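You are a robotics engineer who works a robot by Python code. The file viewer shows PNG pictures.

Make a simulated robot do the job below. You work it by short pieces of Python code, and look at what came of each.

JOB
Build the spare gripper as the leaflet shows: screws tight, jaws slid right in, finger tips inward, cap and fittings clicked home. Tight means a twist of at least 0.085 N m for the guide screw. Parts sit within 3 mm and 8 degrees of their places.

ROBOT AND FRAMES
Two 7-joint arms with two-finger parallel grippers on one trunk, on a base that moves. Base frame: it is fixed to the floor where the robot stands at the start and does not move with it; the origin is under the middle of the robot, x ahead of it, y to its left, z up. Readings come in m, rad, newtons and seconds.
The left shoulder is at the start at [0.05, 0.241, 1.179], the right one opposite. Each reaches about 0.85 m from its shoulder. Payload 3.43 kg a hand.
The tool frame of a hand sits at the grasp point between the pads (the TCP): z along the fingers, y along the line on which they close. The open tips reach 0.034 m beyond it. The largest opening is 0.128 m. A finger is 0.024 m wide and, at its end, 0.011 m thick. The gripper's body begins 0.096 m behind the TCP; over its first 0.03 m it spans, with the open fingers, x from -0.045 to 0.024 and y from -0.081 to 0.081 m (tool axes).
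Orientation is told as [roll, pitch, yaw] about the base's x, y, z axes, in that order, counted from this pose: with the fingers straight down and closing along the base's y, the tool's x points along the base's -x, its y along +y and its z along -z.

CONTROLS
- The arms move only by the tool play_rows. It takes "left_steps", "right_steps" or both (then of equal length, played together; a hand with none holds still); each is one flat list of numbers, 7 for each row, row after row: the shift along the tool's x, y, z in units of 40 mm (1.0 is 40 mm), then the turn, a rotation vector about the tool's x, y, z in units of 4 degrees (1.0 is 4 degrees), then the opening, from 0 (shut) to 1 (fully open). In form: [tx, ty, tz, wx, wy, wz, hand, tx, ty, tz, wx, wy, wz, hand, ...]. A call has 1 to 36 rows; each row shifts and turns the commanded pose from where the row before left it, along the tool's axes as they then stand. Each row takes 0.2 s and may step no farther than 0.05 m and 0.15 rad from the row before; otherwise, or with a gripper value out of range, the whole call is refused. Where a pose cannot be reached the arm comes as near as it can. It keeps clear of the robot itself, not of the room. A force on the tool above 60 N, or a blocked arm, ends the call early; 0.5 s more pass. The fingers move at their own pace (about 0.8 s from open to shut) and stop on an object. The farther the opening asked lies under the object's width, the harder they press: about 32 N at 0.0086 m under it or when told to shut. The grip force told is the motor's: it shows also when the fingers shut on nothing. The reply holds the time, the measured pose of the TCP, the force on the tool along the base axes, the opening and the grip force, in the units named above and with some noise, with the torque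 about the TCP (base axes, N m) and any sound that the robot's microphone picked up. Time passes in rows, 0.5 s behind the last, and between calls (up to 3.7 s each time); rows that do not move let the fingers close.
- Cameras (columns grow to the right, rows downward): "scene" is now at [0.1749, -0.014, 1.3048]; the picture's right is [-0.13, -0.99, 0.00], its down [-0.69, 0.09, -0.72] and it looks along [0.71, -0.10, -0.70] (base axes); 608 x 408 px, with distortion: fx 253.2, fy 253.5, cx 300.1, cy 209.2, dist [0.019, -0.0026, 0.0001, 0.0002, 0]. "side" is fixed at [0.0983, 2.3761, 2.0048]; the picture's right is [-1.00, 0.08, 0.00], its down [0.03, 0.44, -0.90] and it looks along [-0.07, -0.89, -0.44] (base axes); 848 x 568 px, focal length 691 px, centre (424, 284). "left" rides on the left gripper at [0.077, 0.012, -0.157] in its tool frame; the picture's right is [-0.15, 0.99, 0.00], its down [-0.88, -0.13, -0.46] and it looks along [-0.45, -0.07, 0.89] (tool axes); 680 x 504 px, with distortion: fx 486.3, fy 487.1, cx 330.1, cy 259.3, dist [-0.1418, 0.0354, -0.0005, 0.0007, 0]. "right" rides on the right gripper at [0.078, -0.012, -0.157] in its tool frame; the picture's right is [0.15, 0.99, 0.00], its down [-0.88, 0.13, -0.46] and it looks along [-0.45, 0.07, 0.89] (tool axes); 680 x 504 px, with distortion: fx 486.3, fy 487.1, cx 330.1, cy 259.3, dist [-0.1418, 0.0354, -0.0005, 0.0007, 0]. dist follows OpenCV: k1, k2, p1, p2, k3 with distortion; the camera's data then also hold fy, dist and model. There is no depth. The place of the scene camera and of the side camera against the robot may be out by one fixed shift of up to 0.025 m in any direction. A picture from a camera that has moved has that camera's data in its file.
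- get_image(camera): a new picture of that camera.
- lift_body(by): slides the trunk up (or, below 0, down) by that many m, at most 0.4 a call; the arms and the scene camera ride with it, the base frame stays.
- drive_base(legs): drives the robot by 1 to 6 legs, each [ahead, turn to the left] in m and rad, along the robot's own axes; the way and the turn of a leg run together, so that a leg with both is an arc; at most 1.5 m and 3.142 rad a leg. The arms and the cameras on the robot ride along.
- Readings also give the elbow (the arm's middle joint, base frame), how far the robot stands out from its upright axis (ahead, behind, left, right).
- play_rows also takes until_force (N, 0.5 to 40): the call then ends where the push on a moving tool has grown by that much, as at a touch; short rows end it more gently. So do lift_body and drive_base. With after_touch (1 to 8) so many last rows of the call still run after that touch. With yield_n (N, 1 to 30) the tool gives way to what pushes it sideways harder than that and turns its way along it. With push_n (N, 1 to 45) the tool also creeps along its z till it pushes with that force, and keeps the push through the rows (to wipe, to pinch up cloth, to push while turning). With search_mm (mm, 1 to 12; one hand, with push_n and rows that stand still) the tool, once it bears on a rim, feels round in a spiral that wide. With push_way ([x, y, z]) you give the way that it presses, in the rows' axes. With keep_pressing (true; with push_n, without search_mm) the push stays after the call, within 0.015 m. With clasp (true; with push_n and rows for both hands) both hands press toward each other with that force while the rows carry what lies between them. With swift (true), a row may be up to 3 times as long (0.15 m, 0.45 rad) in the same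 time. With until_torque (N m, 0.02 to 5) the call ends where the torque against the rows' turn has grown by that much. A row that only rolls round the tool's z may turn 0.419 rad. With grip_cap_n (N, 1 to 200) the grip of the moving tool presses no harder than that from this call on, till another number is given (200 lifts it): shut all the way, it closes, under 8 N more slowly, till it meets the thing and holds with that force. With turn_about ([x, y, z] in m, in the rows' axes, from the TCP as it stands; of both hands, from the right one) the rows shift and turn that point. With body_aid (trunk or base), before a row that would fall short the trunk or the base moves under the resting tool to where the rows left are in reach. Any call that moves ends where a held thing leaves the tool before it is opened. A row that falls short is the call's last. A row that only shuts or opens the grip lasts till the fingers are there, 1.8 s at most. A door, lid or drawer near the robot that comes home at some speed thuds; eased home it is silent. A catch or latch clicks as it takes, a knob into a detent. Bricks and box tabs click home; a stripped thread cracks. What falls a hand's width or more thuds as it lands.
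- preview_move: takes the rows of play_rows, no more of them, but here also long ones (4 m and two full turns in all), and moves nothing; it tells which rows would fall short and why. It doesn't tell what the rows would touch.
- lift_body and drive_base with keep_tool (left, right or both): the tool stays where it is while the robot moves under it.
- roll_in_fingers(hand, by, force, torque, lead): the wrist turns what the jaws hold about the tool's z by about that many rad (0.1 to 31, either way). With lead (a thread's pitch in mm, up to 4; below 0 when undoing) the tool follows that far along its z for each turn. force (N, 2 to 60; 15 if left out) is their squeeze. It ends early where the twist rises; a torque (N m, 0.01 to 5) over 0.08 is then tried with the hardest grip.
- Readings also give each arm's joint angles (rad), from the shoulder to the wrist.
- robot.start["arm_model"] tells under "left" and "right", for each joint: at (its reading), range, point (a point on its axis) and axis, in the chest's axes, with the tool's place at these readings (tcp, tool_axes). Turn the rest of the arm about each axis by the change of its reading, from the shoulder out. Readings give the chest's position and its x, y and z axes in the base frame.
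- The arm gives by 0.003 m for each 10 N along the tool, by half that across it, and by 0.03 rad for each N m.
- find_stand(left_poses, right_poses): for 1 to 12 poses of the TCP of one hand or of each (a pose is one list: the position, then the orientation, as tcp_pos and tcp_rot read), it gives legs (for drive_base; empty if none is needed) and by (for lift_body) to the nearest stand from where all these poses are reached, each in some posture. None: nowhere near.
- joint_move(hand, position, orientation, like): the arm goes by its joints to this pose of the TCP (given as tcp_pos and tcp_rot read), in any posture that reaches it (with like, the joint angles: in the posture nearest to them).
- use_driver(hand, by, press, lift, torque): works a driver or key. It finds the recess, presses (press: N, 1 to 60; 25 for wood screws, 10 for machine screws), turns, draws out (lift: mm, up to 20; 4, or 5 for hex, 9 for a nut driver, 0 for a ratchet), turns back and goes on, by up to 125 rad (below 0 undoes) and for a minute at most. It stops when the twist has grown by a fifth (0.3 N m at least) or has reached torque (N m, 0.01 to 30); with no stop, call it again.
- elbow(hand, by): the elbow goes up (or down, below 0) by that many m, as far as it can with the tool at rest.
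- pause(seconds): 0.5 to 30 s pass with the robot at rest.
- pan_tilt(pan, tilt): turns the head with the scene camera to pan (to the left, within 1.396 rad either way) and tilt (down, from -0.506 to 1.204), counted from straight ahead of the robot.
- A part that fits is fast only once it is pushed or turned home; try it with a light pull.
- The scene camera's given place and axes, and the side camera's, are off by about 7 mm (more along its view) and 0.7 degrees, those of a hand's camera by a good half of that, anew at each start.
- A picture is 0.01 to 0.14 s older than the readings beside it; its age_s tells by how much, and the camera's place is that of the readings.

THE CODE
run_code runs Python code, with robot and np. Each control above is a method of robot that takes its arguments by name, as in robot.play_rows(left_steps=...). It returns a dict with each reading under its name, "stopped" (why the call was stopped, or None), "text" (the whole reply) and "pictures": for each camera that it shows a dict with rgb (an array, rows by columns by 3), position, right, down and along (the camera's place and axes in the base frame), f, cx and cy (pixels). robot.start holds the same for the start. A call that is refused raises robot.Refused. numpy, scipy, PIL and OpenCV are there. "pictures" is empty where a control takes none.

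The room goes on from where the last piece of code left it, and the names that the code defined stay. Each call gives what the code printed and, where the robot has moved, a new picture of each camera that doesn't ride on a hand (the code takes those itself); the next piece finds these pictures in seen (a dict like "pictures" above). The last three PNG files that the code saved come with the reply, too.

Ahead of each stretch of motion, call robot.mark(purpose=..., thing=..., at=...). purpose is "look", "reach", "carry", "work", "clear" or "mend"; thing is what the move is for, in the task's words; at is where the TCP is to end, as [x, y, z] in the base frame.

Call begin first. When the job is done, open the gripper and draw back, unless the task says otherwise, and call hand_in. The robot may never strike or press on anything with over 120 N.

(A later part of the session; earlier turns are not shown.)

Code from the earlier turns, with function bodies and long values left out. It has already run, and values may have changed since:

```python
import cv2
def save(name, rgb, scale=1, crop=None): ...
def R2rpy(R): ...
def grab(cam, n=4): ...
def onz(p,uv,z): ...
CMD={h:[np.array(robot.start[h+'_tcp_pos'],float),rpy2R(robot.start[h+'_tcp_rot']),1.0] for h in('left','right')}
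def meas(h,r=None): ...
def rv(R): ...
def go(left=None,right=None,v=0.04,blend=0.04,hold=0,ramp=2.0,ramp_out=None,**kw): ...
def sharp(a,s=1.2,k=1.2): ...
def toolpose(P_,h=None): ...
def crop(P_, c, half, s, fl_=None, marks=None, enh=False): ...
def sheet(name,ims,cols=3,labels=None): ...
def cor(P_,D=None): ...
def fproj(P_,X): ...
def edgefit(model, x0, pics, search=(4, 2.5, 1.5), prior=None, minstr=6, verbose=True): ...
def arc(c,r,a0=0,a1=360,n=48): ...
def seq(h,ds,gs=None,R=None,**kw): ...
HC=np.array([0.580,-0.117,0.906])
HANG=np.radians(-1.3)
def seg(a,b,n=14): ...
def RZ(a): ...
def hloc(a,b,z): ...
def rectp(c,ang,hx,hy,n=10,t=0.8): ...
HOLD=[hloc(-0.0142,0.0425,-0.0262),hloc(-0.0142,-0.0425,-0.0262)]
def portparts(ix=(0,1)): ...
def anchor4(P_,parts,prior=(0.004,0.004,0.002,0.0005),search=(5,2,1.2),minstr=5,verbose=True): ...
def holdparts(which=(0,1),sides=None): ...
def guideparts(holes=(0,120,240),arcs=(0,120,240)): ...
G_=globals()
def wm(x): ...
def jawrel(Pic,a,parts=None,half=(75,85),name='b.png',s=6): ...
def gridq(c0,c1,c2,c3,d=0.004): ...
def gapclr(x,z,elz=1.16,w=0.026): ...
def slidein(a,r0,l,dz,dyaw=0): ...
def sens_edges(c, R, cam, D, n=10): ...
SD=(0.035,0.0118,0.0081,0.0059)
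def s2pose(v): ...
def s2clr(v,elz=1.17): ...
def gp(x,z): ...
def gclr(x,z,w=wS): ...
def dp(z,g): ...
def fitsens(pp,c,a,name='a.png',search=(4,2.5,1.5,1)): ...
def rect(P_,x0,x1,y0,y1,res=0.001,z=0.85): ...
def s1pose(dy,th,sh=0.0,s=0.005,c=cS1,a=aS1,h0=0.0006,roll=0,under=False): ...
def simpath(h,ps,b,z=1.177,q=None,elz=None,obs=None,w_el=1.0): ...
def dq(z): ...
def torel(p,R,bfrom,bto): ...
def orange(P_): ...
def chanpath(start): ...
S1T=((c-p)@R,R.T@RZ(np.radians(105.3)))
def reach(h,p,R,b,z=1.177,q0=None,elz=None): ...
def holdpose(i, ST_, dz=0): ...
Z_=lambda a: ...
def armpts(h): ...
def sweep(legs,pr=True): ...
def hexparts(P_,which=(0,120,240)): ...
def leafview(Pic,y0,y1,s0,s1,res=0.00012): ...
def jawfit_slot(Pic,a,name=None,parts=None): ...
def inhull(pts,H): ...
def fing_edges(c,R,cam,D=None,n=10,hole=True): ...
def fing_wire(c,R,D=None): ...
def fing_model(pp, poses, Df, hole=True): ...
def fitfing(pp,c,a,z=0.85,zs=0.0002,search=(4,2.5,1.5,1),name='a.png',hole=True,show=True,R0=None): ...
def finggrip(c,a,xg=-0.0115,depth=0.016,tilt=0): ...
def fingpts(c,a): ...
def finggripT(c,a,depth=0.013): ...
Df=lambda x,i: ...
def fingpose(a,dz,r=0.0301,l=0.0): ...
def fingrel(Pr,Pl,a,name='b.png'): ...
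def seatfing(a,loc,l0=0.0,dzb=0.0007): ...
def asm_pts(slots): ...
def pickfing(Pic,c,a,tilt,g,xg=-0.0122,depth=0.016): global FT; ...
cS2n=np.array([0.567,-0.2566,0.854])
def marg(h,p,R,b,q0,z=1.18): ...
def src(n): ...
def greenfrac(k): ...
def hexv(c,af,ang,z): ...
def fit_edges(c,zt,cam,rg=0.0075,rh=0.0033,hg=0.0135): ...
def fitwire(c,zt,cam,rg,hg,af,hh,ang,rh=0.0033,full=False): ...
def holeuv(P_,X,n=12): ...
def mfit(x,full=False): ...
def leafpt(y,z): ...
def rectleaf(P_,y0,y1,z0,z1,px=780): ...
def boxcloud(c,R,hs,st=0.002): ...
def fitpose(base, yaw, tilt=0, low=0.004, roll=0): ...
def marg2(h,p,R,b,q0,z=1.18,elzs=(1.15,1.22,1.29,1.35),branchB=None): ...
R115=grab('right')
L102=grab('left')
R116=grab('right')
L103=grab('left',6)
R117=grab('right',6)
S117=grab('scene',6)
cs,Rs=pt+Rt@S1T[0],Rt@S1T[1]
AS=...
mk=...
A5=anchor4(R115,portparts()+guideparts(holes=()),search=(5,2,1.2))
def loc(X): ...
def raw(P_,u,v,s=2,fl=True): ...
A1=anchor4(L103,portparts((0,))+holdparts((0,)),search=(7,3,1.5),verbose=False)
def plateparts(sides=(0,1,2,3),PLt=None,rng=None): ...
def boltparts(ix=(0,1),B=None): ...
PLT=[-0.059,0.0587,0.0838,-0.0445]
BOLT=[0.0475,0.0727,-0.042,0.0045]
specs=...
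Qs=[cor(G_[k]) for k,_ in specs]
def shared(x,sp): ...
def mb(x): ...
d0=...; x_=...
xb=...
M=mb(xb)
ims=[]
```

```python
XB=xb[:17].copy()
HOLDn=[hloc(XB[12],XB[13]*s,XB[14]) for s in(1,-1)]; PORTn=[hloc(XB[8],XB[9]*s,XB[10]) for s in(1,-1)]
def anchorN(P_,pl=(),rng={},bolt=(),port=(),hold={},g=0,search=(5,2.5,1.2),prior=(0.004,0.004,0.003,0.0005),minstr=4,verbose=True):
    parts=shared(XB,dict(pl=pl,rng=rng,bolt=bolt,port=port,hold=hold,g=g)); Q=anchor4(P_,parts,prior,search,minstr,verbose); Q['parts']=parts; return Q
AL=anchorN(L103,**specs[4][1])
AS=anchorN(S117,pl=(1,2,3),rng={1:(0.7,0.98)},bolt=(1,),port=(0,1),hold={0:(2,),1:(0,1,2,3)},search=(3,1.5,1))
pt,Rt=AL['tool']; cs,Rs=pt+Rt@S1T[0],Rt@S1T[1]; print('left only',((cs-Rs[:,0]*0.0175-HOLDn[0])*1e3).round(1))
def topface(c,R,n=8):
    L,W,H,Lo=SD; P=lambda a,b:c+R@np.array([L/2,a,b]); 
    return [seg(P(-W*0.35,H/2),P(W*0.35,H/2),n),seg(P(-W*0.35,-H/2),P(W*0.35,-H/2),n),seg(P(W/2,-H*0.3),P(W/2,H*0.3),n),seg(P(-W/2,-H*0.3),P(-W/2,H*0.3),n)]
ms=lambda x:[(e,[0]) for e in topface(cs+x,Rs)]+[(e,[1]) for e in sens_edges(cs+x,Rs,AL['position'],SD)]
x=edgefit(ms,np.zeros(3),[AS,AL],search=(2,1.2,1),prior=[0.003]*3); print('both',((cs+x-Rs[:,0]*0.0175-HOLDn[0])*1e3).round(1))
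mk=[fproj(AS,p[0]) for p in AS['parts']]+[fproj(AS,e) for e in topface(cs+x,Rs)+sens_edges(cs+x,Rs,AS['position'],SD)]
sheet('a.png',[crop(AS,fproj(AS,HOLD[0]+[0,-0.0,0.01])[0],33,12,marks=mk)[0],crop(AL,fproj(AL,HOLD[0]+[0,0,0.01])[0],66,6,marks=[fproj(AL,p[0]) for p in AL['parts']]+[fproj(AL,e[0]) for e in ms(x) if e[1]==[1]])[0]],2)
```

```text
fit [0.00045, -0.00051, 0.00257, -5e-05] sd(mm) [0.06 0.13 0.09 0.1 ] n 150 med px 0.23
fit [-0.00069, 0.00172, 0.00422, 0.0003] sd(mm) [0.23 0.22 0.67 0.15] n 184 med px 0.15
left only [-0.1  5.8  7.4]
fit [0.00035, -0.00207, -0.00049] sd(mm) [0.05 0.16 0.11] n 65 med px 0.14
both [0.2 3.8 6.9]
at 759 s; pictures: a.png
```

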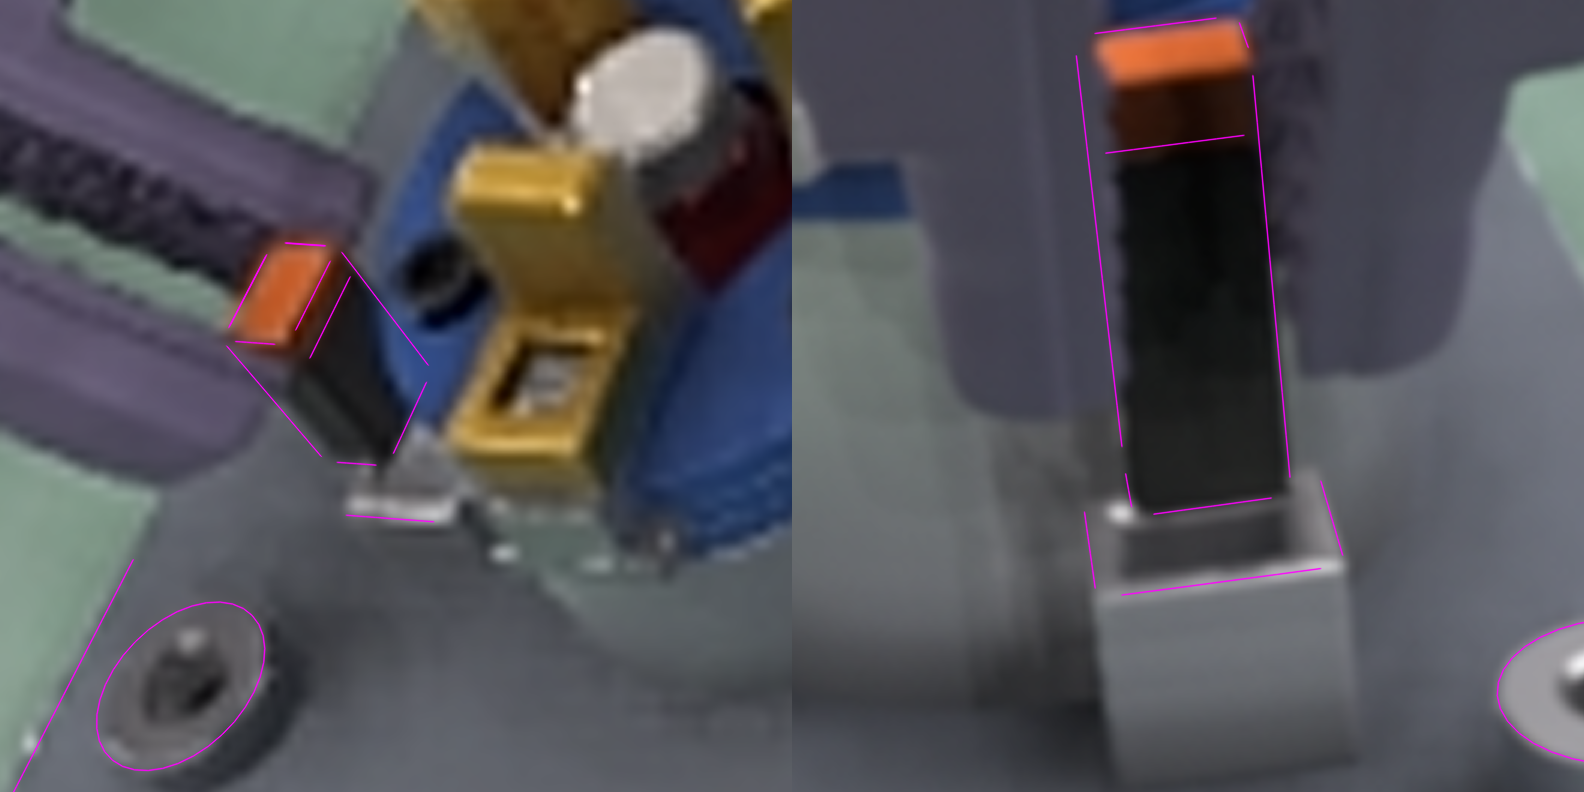

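```python
AR=anchorN(R117,**specs[2][1])
c2,a2=fitsens([AR],cS2n,-90,'a.png')
ptR,RtR=AR['tool']; print(ptR,np.degrees(R2rpy(RtR)).round(1), 'cmd',CMD['right'][0])
pG,RG=s1pose(0,48,s=0.005,c=c2,a=a2); print('to grasp',((pG-ptR)*1e3).round(1),np.degrees(rv(RG@RtR.T)).round(2))
print('plate bottom z in this frame',HC[2]+XB[3]-0.010)
print('lowest corner z',(ptR+RtR@[-0.012,0,0.034])[2],(CMD['right'][0]+CMD['right'][1]@[-0.012,0,0.034])[2])
```

```text
fit [-0.00072, 0.00036, 0.00027, 1e-05] sd(mm) [0.07 0.15 0.17 0.12] n 159 med px 0.19
fit [0.56601, -0.25559, -0.15681] sd(mm) [0.06 0.11 0.49] n 28 med px 0.18
sensor [ 0.566  -0.2556  0.854 ] -89.8
[ 0.568  -0.2964  0.9062] [  0.3  48.1 -89.9] cmd [ 0.567  -0.2953  0.9063]
to grasp [ -1.9  11.1 -24. ] [-0.07  0.17  0.24]
plate bottom z in this frame 0.8482865202726453
lowest corner z 0.8746017915807499 0.8746295672763065
at 759 s; pictures: a.png
```

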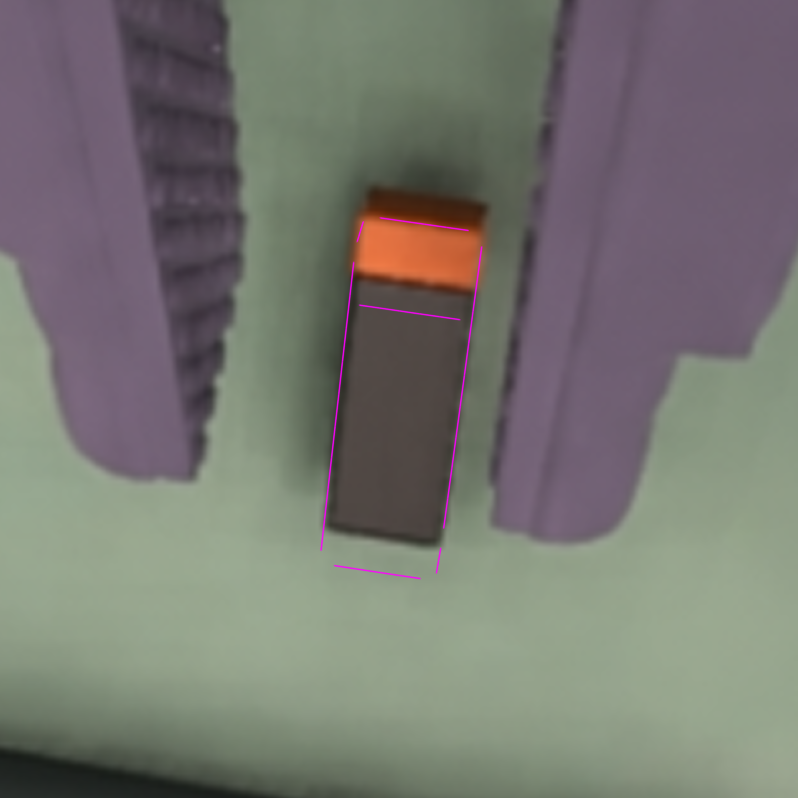

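```python
for Q,side in((AR,3),(AL,1)):
    m=lambda x:[(plateparts((side,),[XB[0],XB[1],XB[2],x[0]])[0][0],)]
    x=edgefit(m,[-0.057],[Q],search=(4,2,1),verbose=False); print('bench z',HC[2]+x[0],'thickness',XB[3]-x[0])
c2,a2=fitsens([AR],np.array([0.566,-0.2588,0.854]),-90,'a.png',search=(2.5,1.5,1))
pG,RG=s1pose(0,48,s=0.005,c=c2,a=a2); print('to grasp',((pG-ptR)*1e3).round(1),np.degrees(rv(RG@RtR.T)).round(2))
```

```text
bench z 0.8472333035906933 thickness 0.011053216681951972
bench z 0.8472010627226022 thickness 0.01108545755004299
fit [0.5659, -0.25904, -0.15733] sd(mm) [0.05 0.1  0.39] n 43 med px 0.16
sensor [ 0.5659 -0.259   0.854 ] -90.1
to grasp [ -2.2   7.7 -24. ] [-0.07  0.17 -0.06]
at 759 s; pictures: a.png
```

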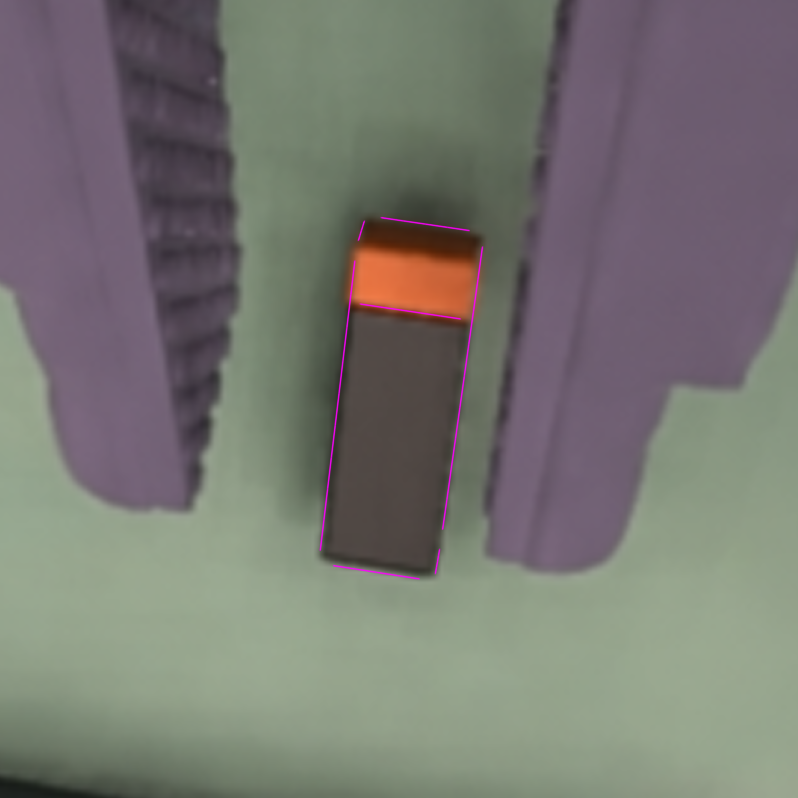

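```python
pl_=CMD['left'][0]+[-0.0001,-0.0043,-0.005]; pr_=CMD['right'][0]+[-0.0021,0.008,-0.0205]
robot.mark(purpose='carry',thing='sensor',at=pl_.round(4).tolist())
r=go(left=[(pl_+[0,0,0.002],None,None),(pl_,None,None)],right=[(pr_,None,0.019/0.128)],v=0.008,blend=0.004,hold=1)
L104=grab('left',6); R118=grab('right',6); S118=grab('scene',8)
AL=anchorN(L104,**specs[4][1])
AS=anchorN(S118,pl=(1,2,3),rng={1:(0.7,0.98)},bolt=(1,),port=(0,1),hold={0:(2,),1:(0,1,2,3)},search=(3,1.5,1))
pt,Rt=AL['tool']; cs,Rs=pt+Rt@S1T[0],Rt@S1T[1]; print('left only',((cs-Rs[:,0]*0.0175-HOLDn[0])*1e3).round(1))
x=edgefit(ms,[0.00035,-0.002,-0.0005],[AS,AL],search=(2,1.2,1),prior=[0.003]*3); print('both',((cs+x-Rs[:,0]*0.0175-HOLDn[0])*1e3).round(1))
mk=[fproj(AS,p[0]) for p in AS['parts']]+[fproj(AS,e) for e in topface(cs+x,Rs)+sens_edges(cs+x,Rs,AS['position'],SD)]
sheet('a.png',[crop(AS,fproj(AS,HOLD[0]+[0,-0.0,0.01])[0],33,12,marks=mk)[0],crop(AL,fproj(AL,HOLD[0]+[0,0,0.01])[0],66,6,enh=True)[0]],2)
```

```text
left pos [ 0.5676 -0.0449  0.9304] rpy [ -0.2 -41.9 -91. ] err mm [-0.2 -0.6  0.2] F [-0.2, 0.2, 0.0] T [0.01, -0.01, -0.01] w 0.0111 gf 31.9
right pos [ 0.5674 -0.2871  0.8855] rpy [ -0.2  47.9 -90.2] err mm [ 2.5  0.2 -0.3] F [0.1, -0.2, 0.3] T [0.03, 0.01, 0.0] w 0.0197 gf 0.1
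  t 759.9 stopped: None | base [0.2357, -0.2962, 0.028] chest z 1.1826 ["left joints allow a turn about the tool's z of: [4.712, -2.443]", "right joints allow a turn about the tool's z of: [3.316, -4.014]", 'stops so far: 3']
fit [0.00119, 0.0028, 0.0025, -0.00023] sd(mm) [0.07 0.27 0.11 0.13] n 83 med px 0.3
fit [-0.00054, 0.00177, 0.00389, 0.00029] sd(mm) [0.25 0.23 0.7  0.16] n 180 med px 0.17
left only [-0.3 -3.1  3.3]
fit [0.00031, -0.00232, -0.00075] sd(mm) [0.07 0.45 0.22] n 48 med px 0.25
both [ 0.  -5.4  2.6]
at 760 s; pictures: scene, side, a.png
```

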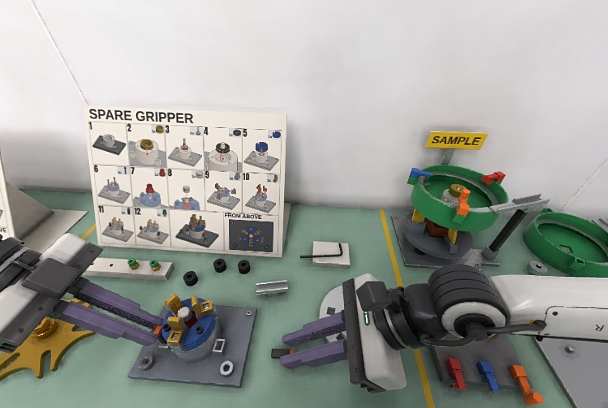

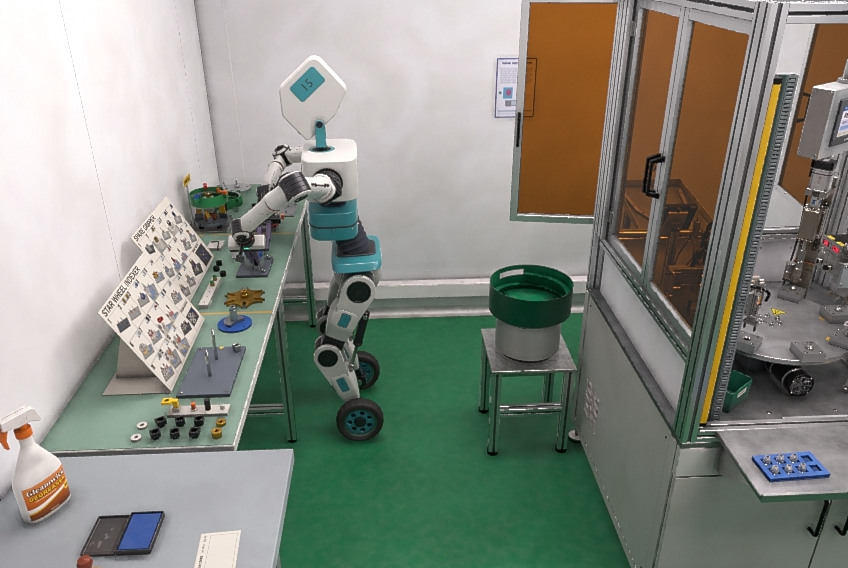

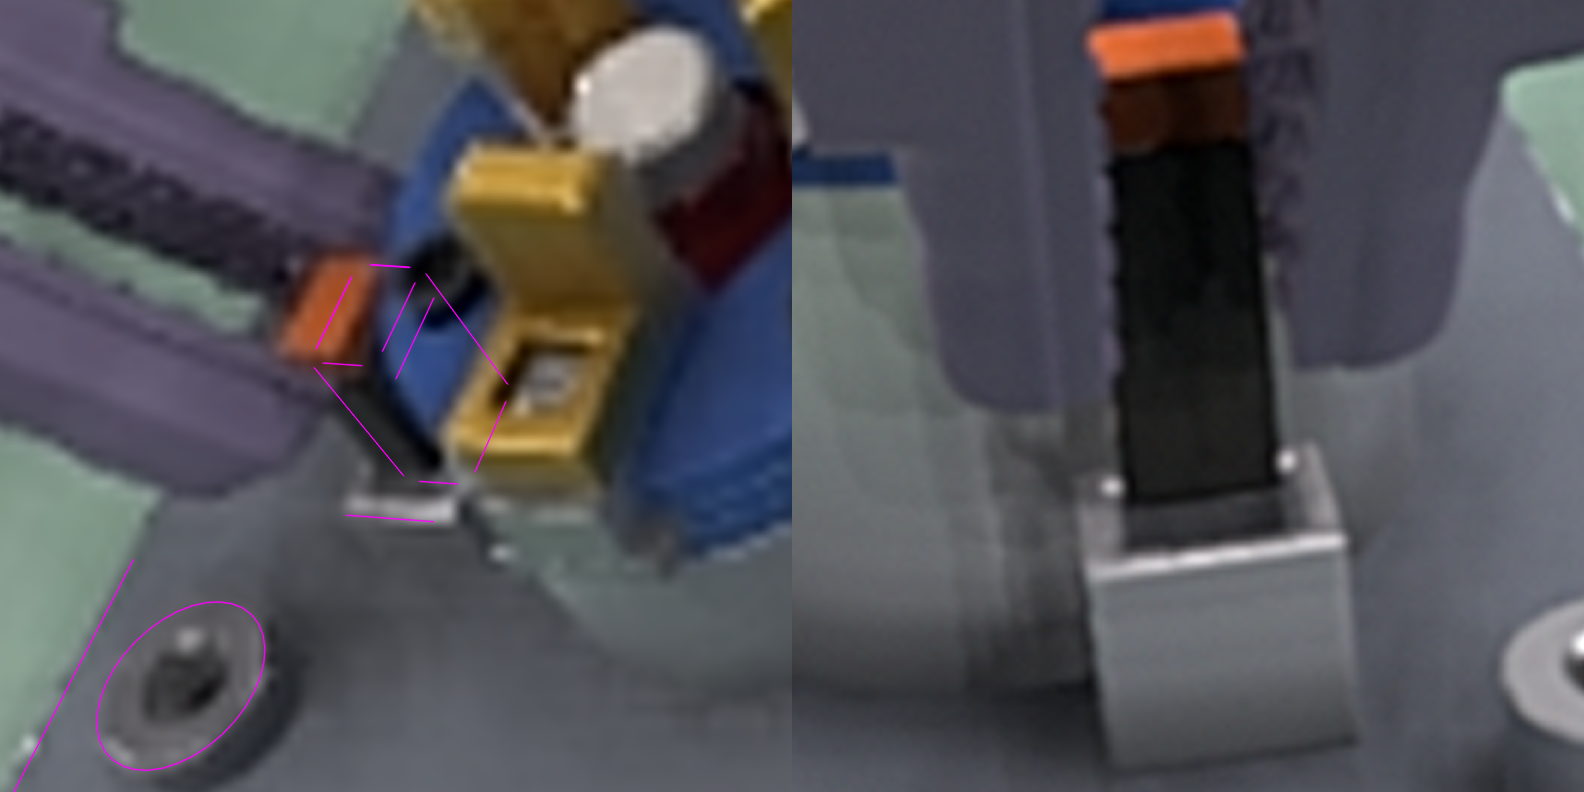

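```python
def reanchor(P_,guess,**kw):
    # start from a guessed true TCP position
    p,R=toolpose(P_); Q=dict(P_); Q['position']=P_['position']+(guess-p); kw.setdefault('search',(3,1.5,1.0)); return anchorN(Q,**kw)
AL0=anchorN(L103,**specs[4][1],verbose=False)
AL=reanchor(L104,AL0['tool'][0]+[-0.0001,-0.0043,-0.005],**specs[4][1])
pt,Rt=AL['tool']; cs,Rs=pt+Rt@S1T[0],Rt@S1T[1]; print('left only',((cs-Rs[:,0]*0.0175-HOLDn[0])*1e3).round(1))
x=edgefit(ms,[0.00035,-0.0015,-0.0005],[AS,AL],search=(2,1.2,1),prior=[0.003]*3); print('both',((cs+x-Rs[:,0]*0.0175-HOLDn[0])*1e3).round(1))
mk=[fproj(AS,p[0]) for p in AS['parts']]+[fproj(AS,e) for e in topface(cs+x,Rs)+sens_edges(cs+x,Rs,AS['position'],SD)]
sheet('a.png',[crop(AS,fproj(AS,HOLD[0]+[0,-0.0,0.01])[0],33,12,marks=mk)[0],crop(AL,fproj(AL,HOLD[0]+[0,0,0.01])[0],66,6,marks=[fproj(AL,p[0]) for p in AL['parts']]+[fproj(AL,e[0]) for e in ms(x) if e[1]==[1]])[0]],2)
```

```text
fit [-6e-05, 0.00019, -0.00081, -4e-05] sd(mm) [0.06 0.13 0.09 0.1 ] n 141 med px 0.26
left only [-0.1  1.3  3.2]
fit [0.00037, -0.0018, -0.00046] sd(mm) [0.06 0.2  0.13] n 66 med px 0.25
both [ 0.3 -0.5  2.8]
at 760 s; pictures: a.png
```

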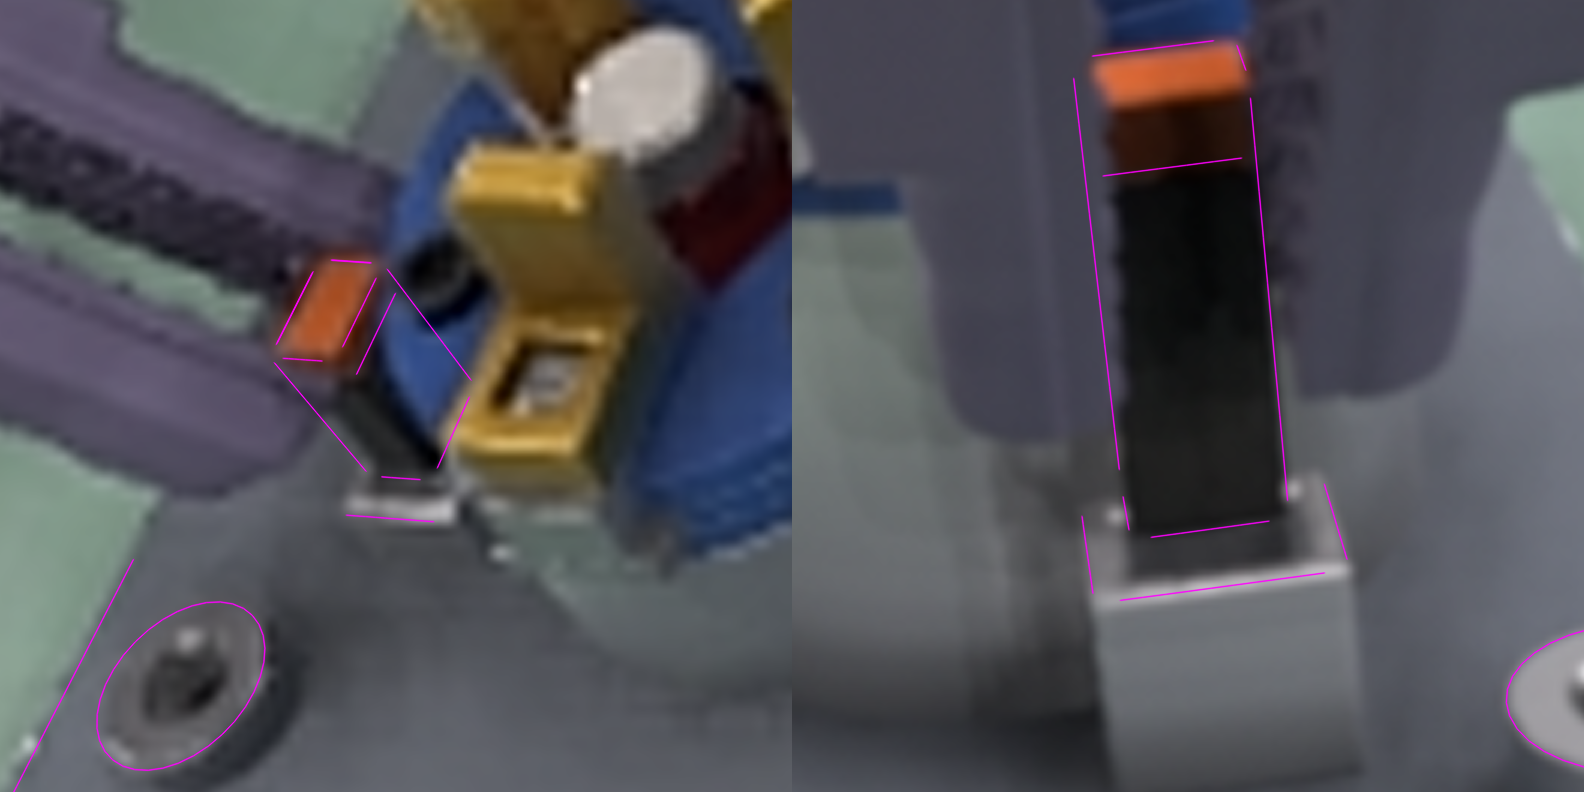

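```python
p0,R0,g0=CMD['left']; p0=p0.copy(); R0=R0.copy(); m0=meas('left')[0]
robot.mark(purpose='work',thing='sensor',at=(p0+[0,0,-0.021]).round(4).tolist())
dz=np.cumsum([1.5,1.5,1.5,2,2.5,2.5,2.5,2,1.5,1.2,1,1,1,1,0.8])*1e-3
r=seq('left',[(0,0,-d) for d in dz],until_force=4.0)
if r['stopped']: CMD['left'][1]=R0; CMD['left'][2]=g0
print('went',((meas('left')[0]-m0)*1e3).round(1)); print(r['text'].split('\n')[0:3])
L105=grab('left',6); S119=grab('scene',8)
AL5=reanchor(L105,AL['tool'][0]+meas('left')[0]-m0,**dict(specs[4][1],hold={0:(1,)}),search=(5,2.5,1.2))
pt,Rt=AL5['tool']; cs,Rs=pt+Rt@S1T[0],Rt@S1T[1]; print('left only',((cs-Rs[:,0]*0.0175-HOLDn[0])*1e3).round(1))
sheet('a.png',[crop(S119,fproj(AS,HOLD[0]+[0,-0.0,0.01])[0],33,12)[0],crop(AL5,fproj(AL5,HOLD[0]+[0,0,0.0])[0],66,6,marks=[fproj(AL5,p[0]) for p in AL5['parts']]+[fproj(AL5,e) for e in sens_edges(cs,Rs,AL5['position'],SD)])[0]],2)
```

```text
left pos [ 0.5679 -0.0436  0.9264] rpy [ -0.2 -41.9 -91. ] err mm [ 0.1  0.7 19.7] F [0.4, 0.0, 0.4] T [0.02, 0.05, 0.02] w 0.0111 gf 31.5
  t 761.3 stopped: stopped in row 5 (left hand): the force on the tool changed by as much as was asked; the commanded pose now lies on the row's line, as far along as the tool got | base [0.2358, -0.2962, 0.028] chest z 1.1826 ["left joints allow a turn about the tool's z of: [4.712, -2.443]", 'stops so far: 3', "stopped in row 5 (left hand): the force on the tool changed by as much as was asked; the commanded pose now lies on the row's line, as far along as the tool got"]
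went [ 0.3  1.3 -4. ]
['time_s: 761.3', 'left_tcp_pos: [0.5679, -0.0436, 0.9264]', 'left_tcp_rot: [-0.004, -0.732, -1.588]']
fit [0.00035, 0.00086, -0.00028, -0.00017] sd(mm) [0.06 0.13 0.09 0.11] n 123 med px 0.24
left only [-0.2  1.7 -0.5]
at 761 s; pictures: scene, side, a.png
```

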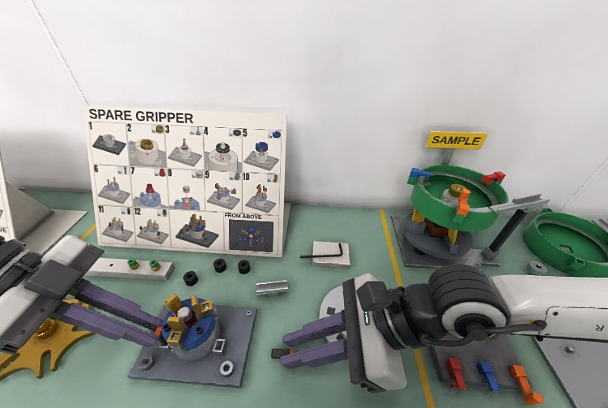

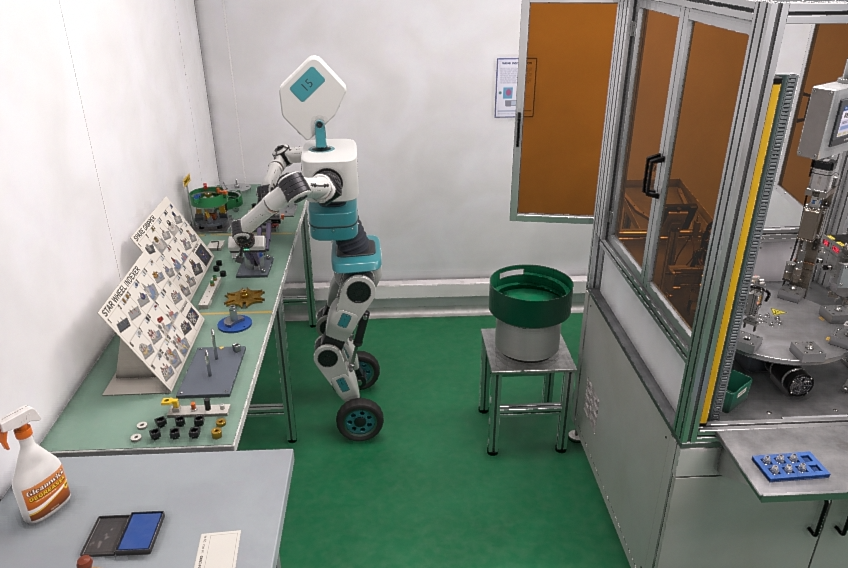

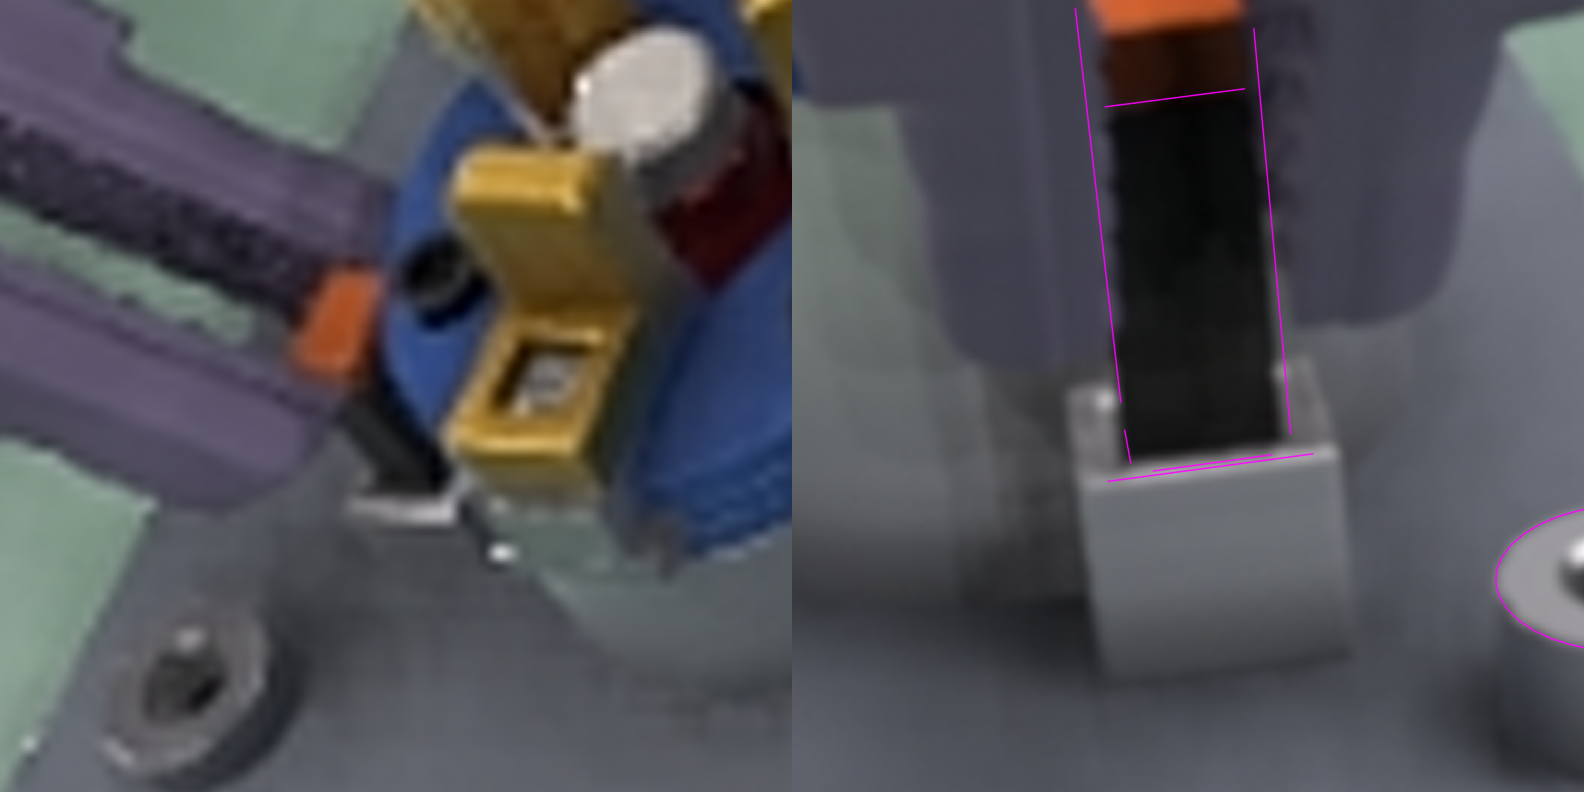

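```python
AS=anchorN(S119,pl=(1,2,3),rng={1:(0.7,0.98)},bolt=(1,),port=(0,1),hold={0:(2,),1:(0,1,2,3)},search=(3,1.5,1))
AL=AL5
ms2=lambda x:[(e,[0]) for e in topface(cs+x,Rs)]+[(e,[1]) for e in sens_edges(cs+x,Rs,AL['position'],SD) if (e[:,2]>cs[2]-0.012).any()]
x=edgefit(ms2,[0.00035,-0.0015,-0.0005],[AS,AL],search=(2,1.2,1),prior=[0.003]*3); print('both',((cs+x-Rs[:,0]*0.0175-HOLDn[0])*1e3).round(1))
# rectified views of the holder's top plane, before (L103) and now
def rect_top(Q,c,half=0.014,px=520):
    g=np.linspace(-half,half,px); A,B=np.meshgrid(-g,g); X=c+np.stack([A,B,0*A],-1).reshape(-1,3)@RZ(HANG).T
    q=fproj(Q,X).reshape(px,px,2).astype(np.float32); im=cv2.remap(sharp(Q['rgb']),q[...,0],q[...,1],cv2.INTER_CUBIC)
    for t in np.arange(-12,13,2): 
        u=int(round((t*1e-3+half)/(2*half)*(px-1))); cv2.line(im,(u,0),(u,8 if t else 20),(255,0,255),1); cv2.line(im,(0,u),(8 if t else 20,u),(255,0,255),1)
    for hx,hy in((0.006,0.004),):
        f=lambda v:int(round((v+half)/(2*half)*(px-1))); cv2.rectangle(im,(f(-hx),f(-hy)),(f(hx),f(hy)),(0,255,255),1)
    return im
A102=anchorN(L102,**specs[3][1],verbose=False); A116=anchorN(R116,**specs[1][1],verbose=False); A117=anchorN(R117,**specs[2][1],verbose=False); A104=reanchor(L104,AL0['tool'][0]+[-0.0001,-0.0043,-0.005],**specs[4][1],verbose=False)
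sheet('a.png',[rect_top(A102,HOLDn[0]),rect_top(A116,HOLDn[1]),rect_top(A117,HOLDn[1]),rect_top(AL0,HOLDn[0]),rect_top(A104,HOLDn[0]),rect_top(AL5,HOLDn[0])],3,['L102','R116','R117','L103','L104','L105'])
```

```text
fit [-0.00019, 0.00194, 0.00323, 0.00015] sd(mm) [0.25 0.23 0.7  0.19] n 183 med px 0.19
fit [0.00042, -0.00179, -0.00055] sd(mm) [0.06 0.18 0.1 ] n 57 med px 0.12
both [ 0.2 -0.1 -1. ]
at 761 s; pictures: a.png
```

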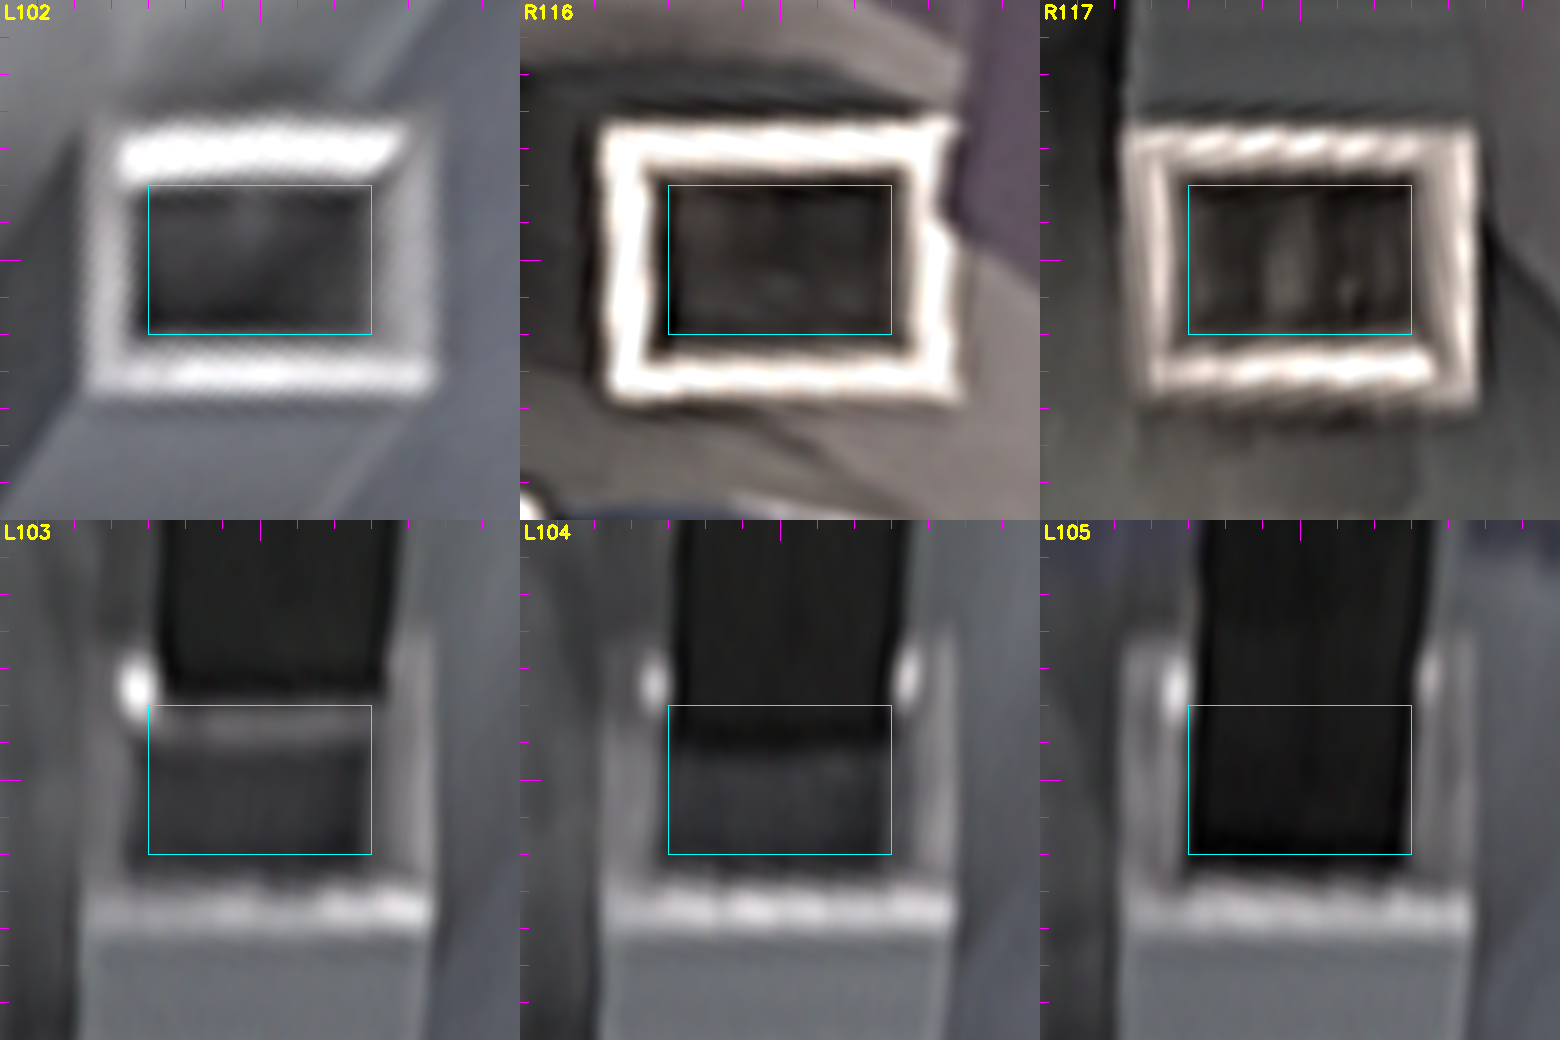

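```python
m0=meas('left')[0]
r=seq('left',[(-0.0001,0,-0.0008),(-0.0002,0,-0.0016)]+[(-0.0002,0,-0.0016)]*2)
print('went',((meas('left')[0]-m0)*1e3).round(1))
L106=grab('left',6)
AL6=reanchor(L106,AL5['tool'][0]+[0,0,-0.001],**dict(specs[4][1],hold={0:(1,)}),search=(4,2.5,1.2))
pt,Rt=AL6['tool']; cs,Rs=pt+Rt@S1T[0],Rt@S1T[1]; print('left only',((cs-Rs[:,0]*0.0175-HOLDn[0])*1e3).round(1))
```

```text
left pos [ 0.568  -0.0437  0.9264] rpy [ -0.2 -41.9 -91. ] err mm [ 0.3 -0.1  1.6] F [-0.1, 3.5, 3.0] T [0.03, 0.01, -0.02] w 0.0111 gf 32.1
  t 762.2 stopped: None | base [0.2357, -0.2961, 0.028] chest z 1.1826 ["left joints allow a turn about the tool's z of: [4.712, -2.443]", 'stops so far: 3']
went [ 0.1 -0.1  0. ]
fit [-0.00015, 0.00012, -0.00104, -0.00013] sd(mm) [0.06 0.14 0.1  0.11] n 125 med px 0.29
left only [-0.2  1.6 -0.5]
at 762 s; pictures: scene, side
```

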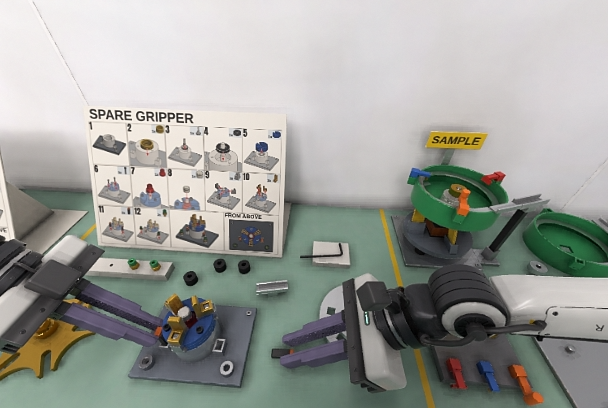

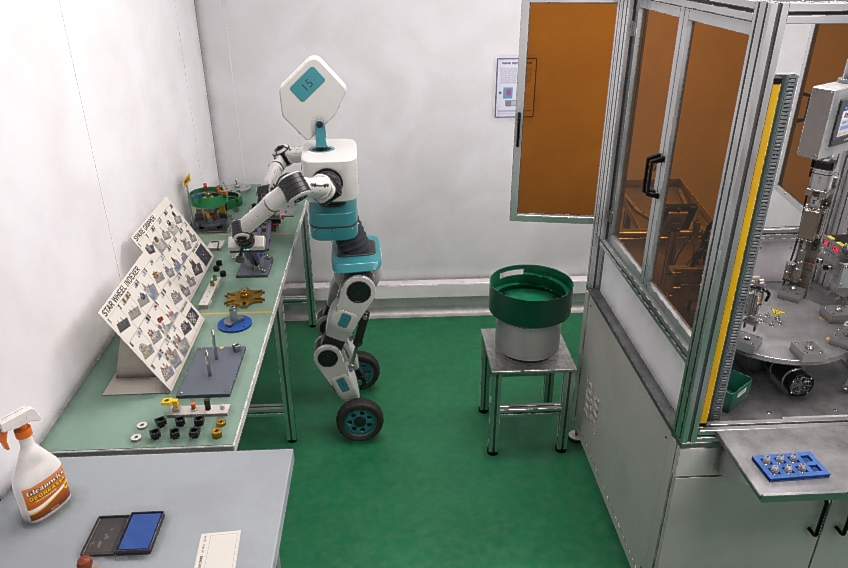

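```python
p0,R0,g0=CMD['left']; p0=p0.copy(); R0=R0.copy(); m0=meas('left')[0]
dz=np.cumsum([-0.6,0.6,1.2,1.8,2.2,2.5,2.5,2,1.5,1.2,1,1,1,1])*1e-3
r=seq('left',[(0,0.0011 if i==0 else 0.0016,-d) for i,d in enumerate(dz)],until_force=4.0)
if r['stopped']: CMD['left'][1]=R0; CMD['left'][2]=g0
print('went',((meas('left')[0]-m0)*1e3).round(1))
L107=grab('left',6); S120=grab('scene',8)
AL7=reanchor(L107,AL6['tool'][0]+meas('left')[0]-m0,**dict(specs[4][1],hold={0:(1,)}),search=(5,2.5,1.2))
pt,Rt=AL7['tool']; cs,Rs=pt+Rt@S1T[0],Rt@S1T[1]; print('left only',((cs-Rs[:,0]*0.0175-HOLDn[0])*1e3).round(1))
sheet('a.png',[crop(S120,fproj(AS,HOLD[0]+[0,-0.0,0.01])[0],33,12)[0],crop(AL7,fproj(AL7,HOLD[0]+[0,0,0.0])[0],66,6,marks=[fproj(AL7,p[0]) for p in AL7['parts']]+[fproj(AL7,e) for e in sens_edges(cs,Rs,AL7['position'],SD)])[0]],2)
```

```text
left pos [ 0.5685 -0.045   0.911 ] rpy [ -0.1 -42.2 -91.2] err mm [ 0.8 -3.   5.1] F [0.3, -1.0, 0.5] T [-0.05, 0.01, 0.0] w 0.0111 gf 32.0
  t 765.3 stopped: stopped in row 13 (left hand): the force on the tool changed by as much as was asked; the commanded pose now lies on the row's line, as far along as the tool got | base [0.2358, -0.2962, 0.028] chest z 1.1825 ["left joints allow a turn about the tool's z of: [4.712, -2.443]", 'stops so far: 3', "stopped in row 13 (left hand): the force on the tool changed by as much as was asked; the commanded pose now lies on the row's line, as far along as the tool got"]
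went [  0.5  -1.3 -15.4]
fit [0.00019, -0.00241, 0.00044, -8e-05] sd(mm) [0.07 0.16 0.08 0.11] n 121 med px 0.31
left only [ -0.    2.4 -16.1]
at 765 s; pictures: scene, side, a.png
```

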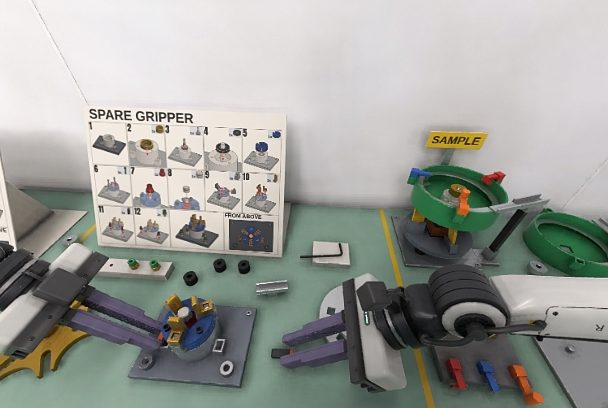

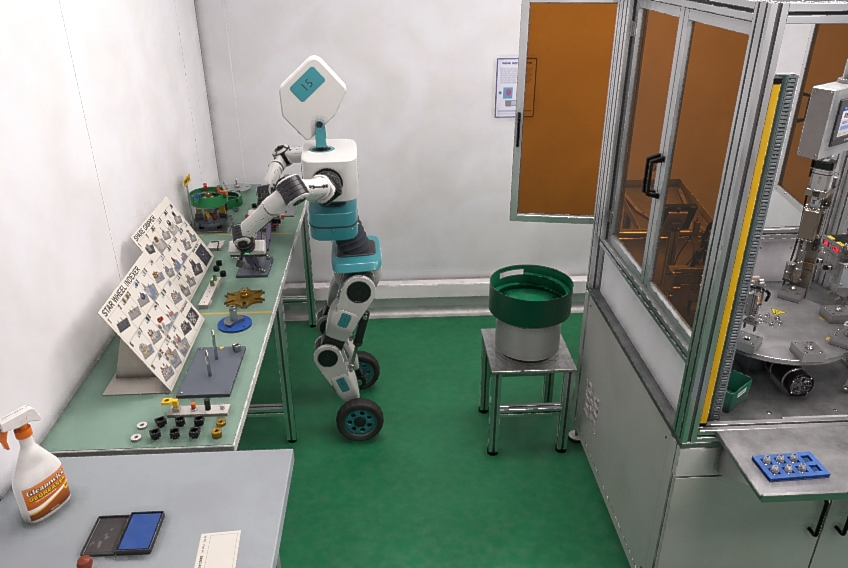

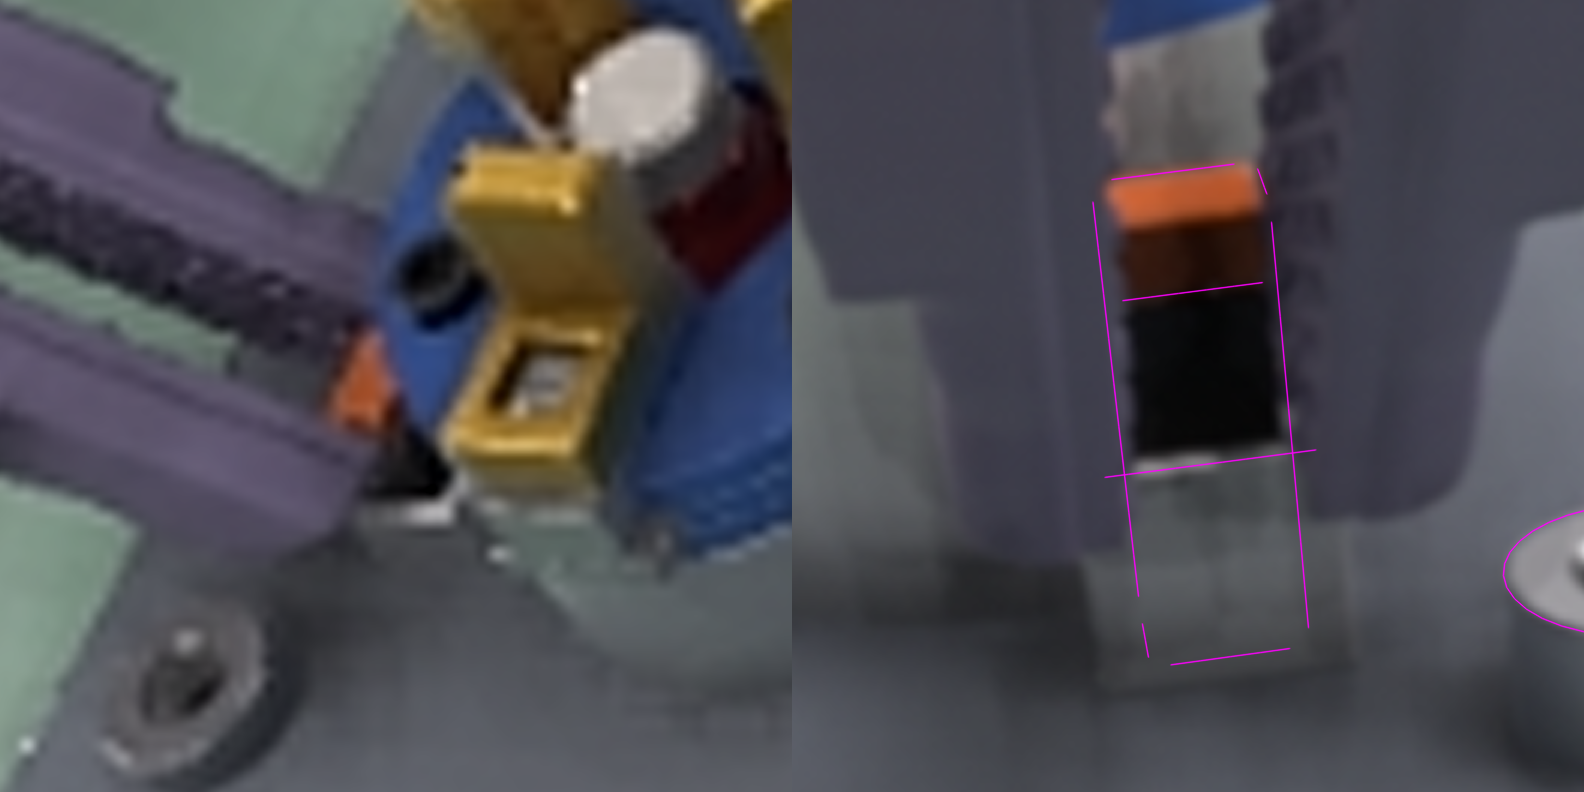

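```python
R118=grab('right',6)
AR8=reanchor(R118,AR['tool'][0]+[-0.0021,0.008,-0.0205],pl=(0,2,3),rng={0:(0.02,0.3),2:(0.7,0.98)},bolt=(1,),port=(1,),search=(4,2,1.2))
c2,a2=fitsens([AR8],np.array([0.566,-0.259,0.854]),-90,'a.png',search=(2.5,1.5,1))
ptR,RtR=AR8['tool']; pG,RG=s1pose(0,48,s=0.005,c=c2,a=a2); print('to grasp',((pG-ptR)*1e3).round(1),np.degrees(rv(RG@RtR.T)).round(2))
save('b.png',R118['rgb'],2)
```

```text
fit [0.00015, 0.00072, -0.00044, -4e-05] sd(mm) [0.08 0.12 0.13 0.12] n 130 med px 0.19
fit [0.566, -0.25928, -0.15736] sd(mm) [0.06 0.07 0.43] n 45 med px 0.18
sensor [ 0.566  -0.2593  0.854 ] -90.2
to grasp [ 0.1  0.2 -3.9] [-0.06 -0.01 -0.07]
at 765 s; pictures: a.png, b.png
```

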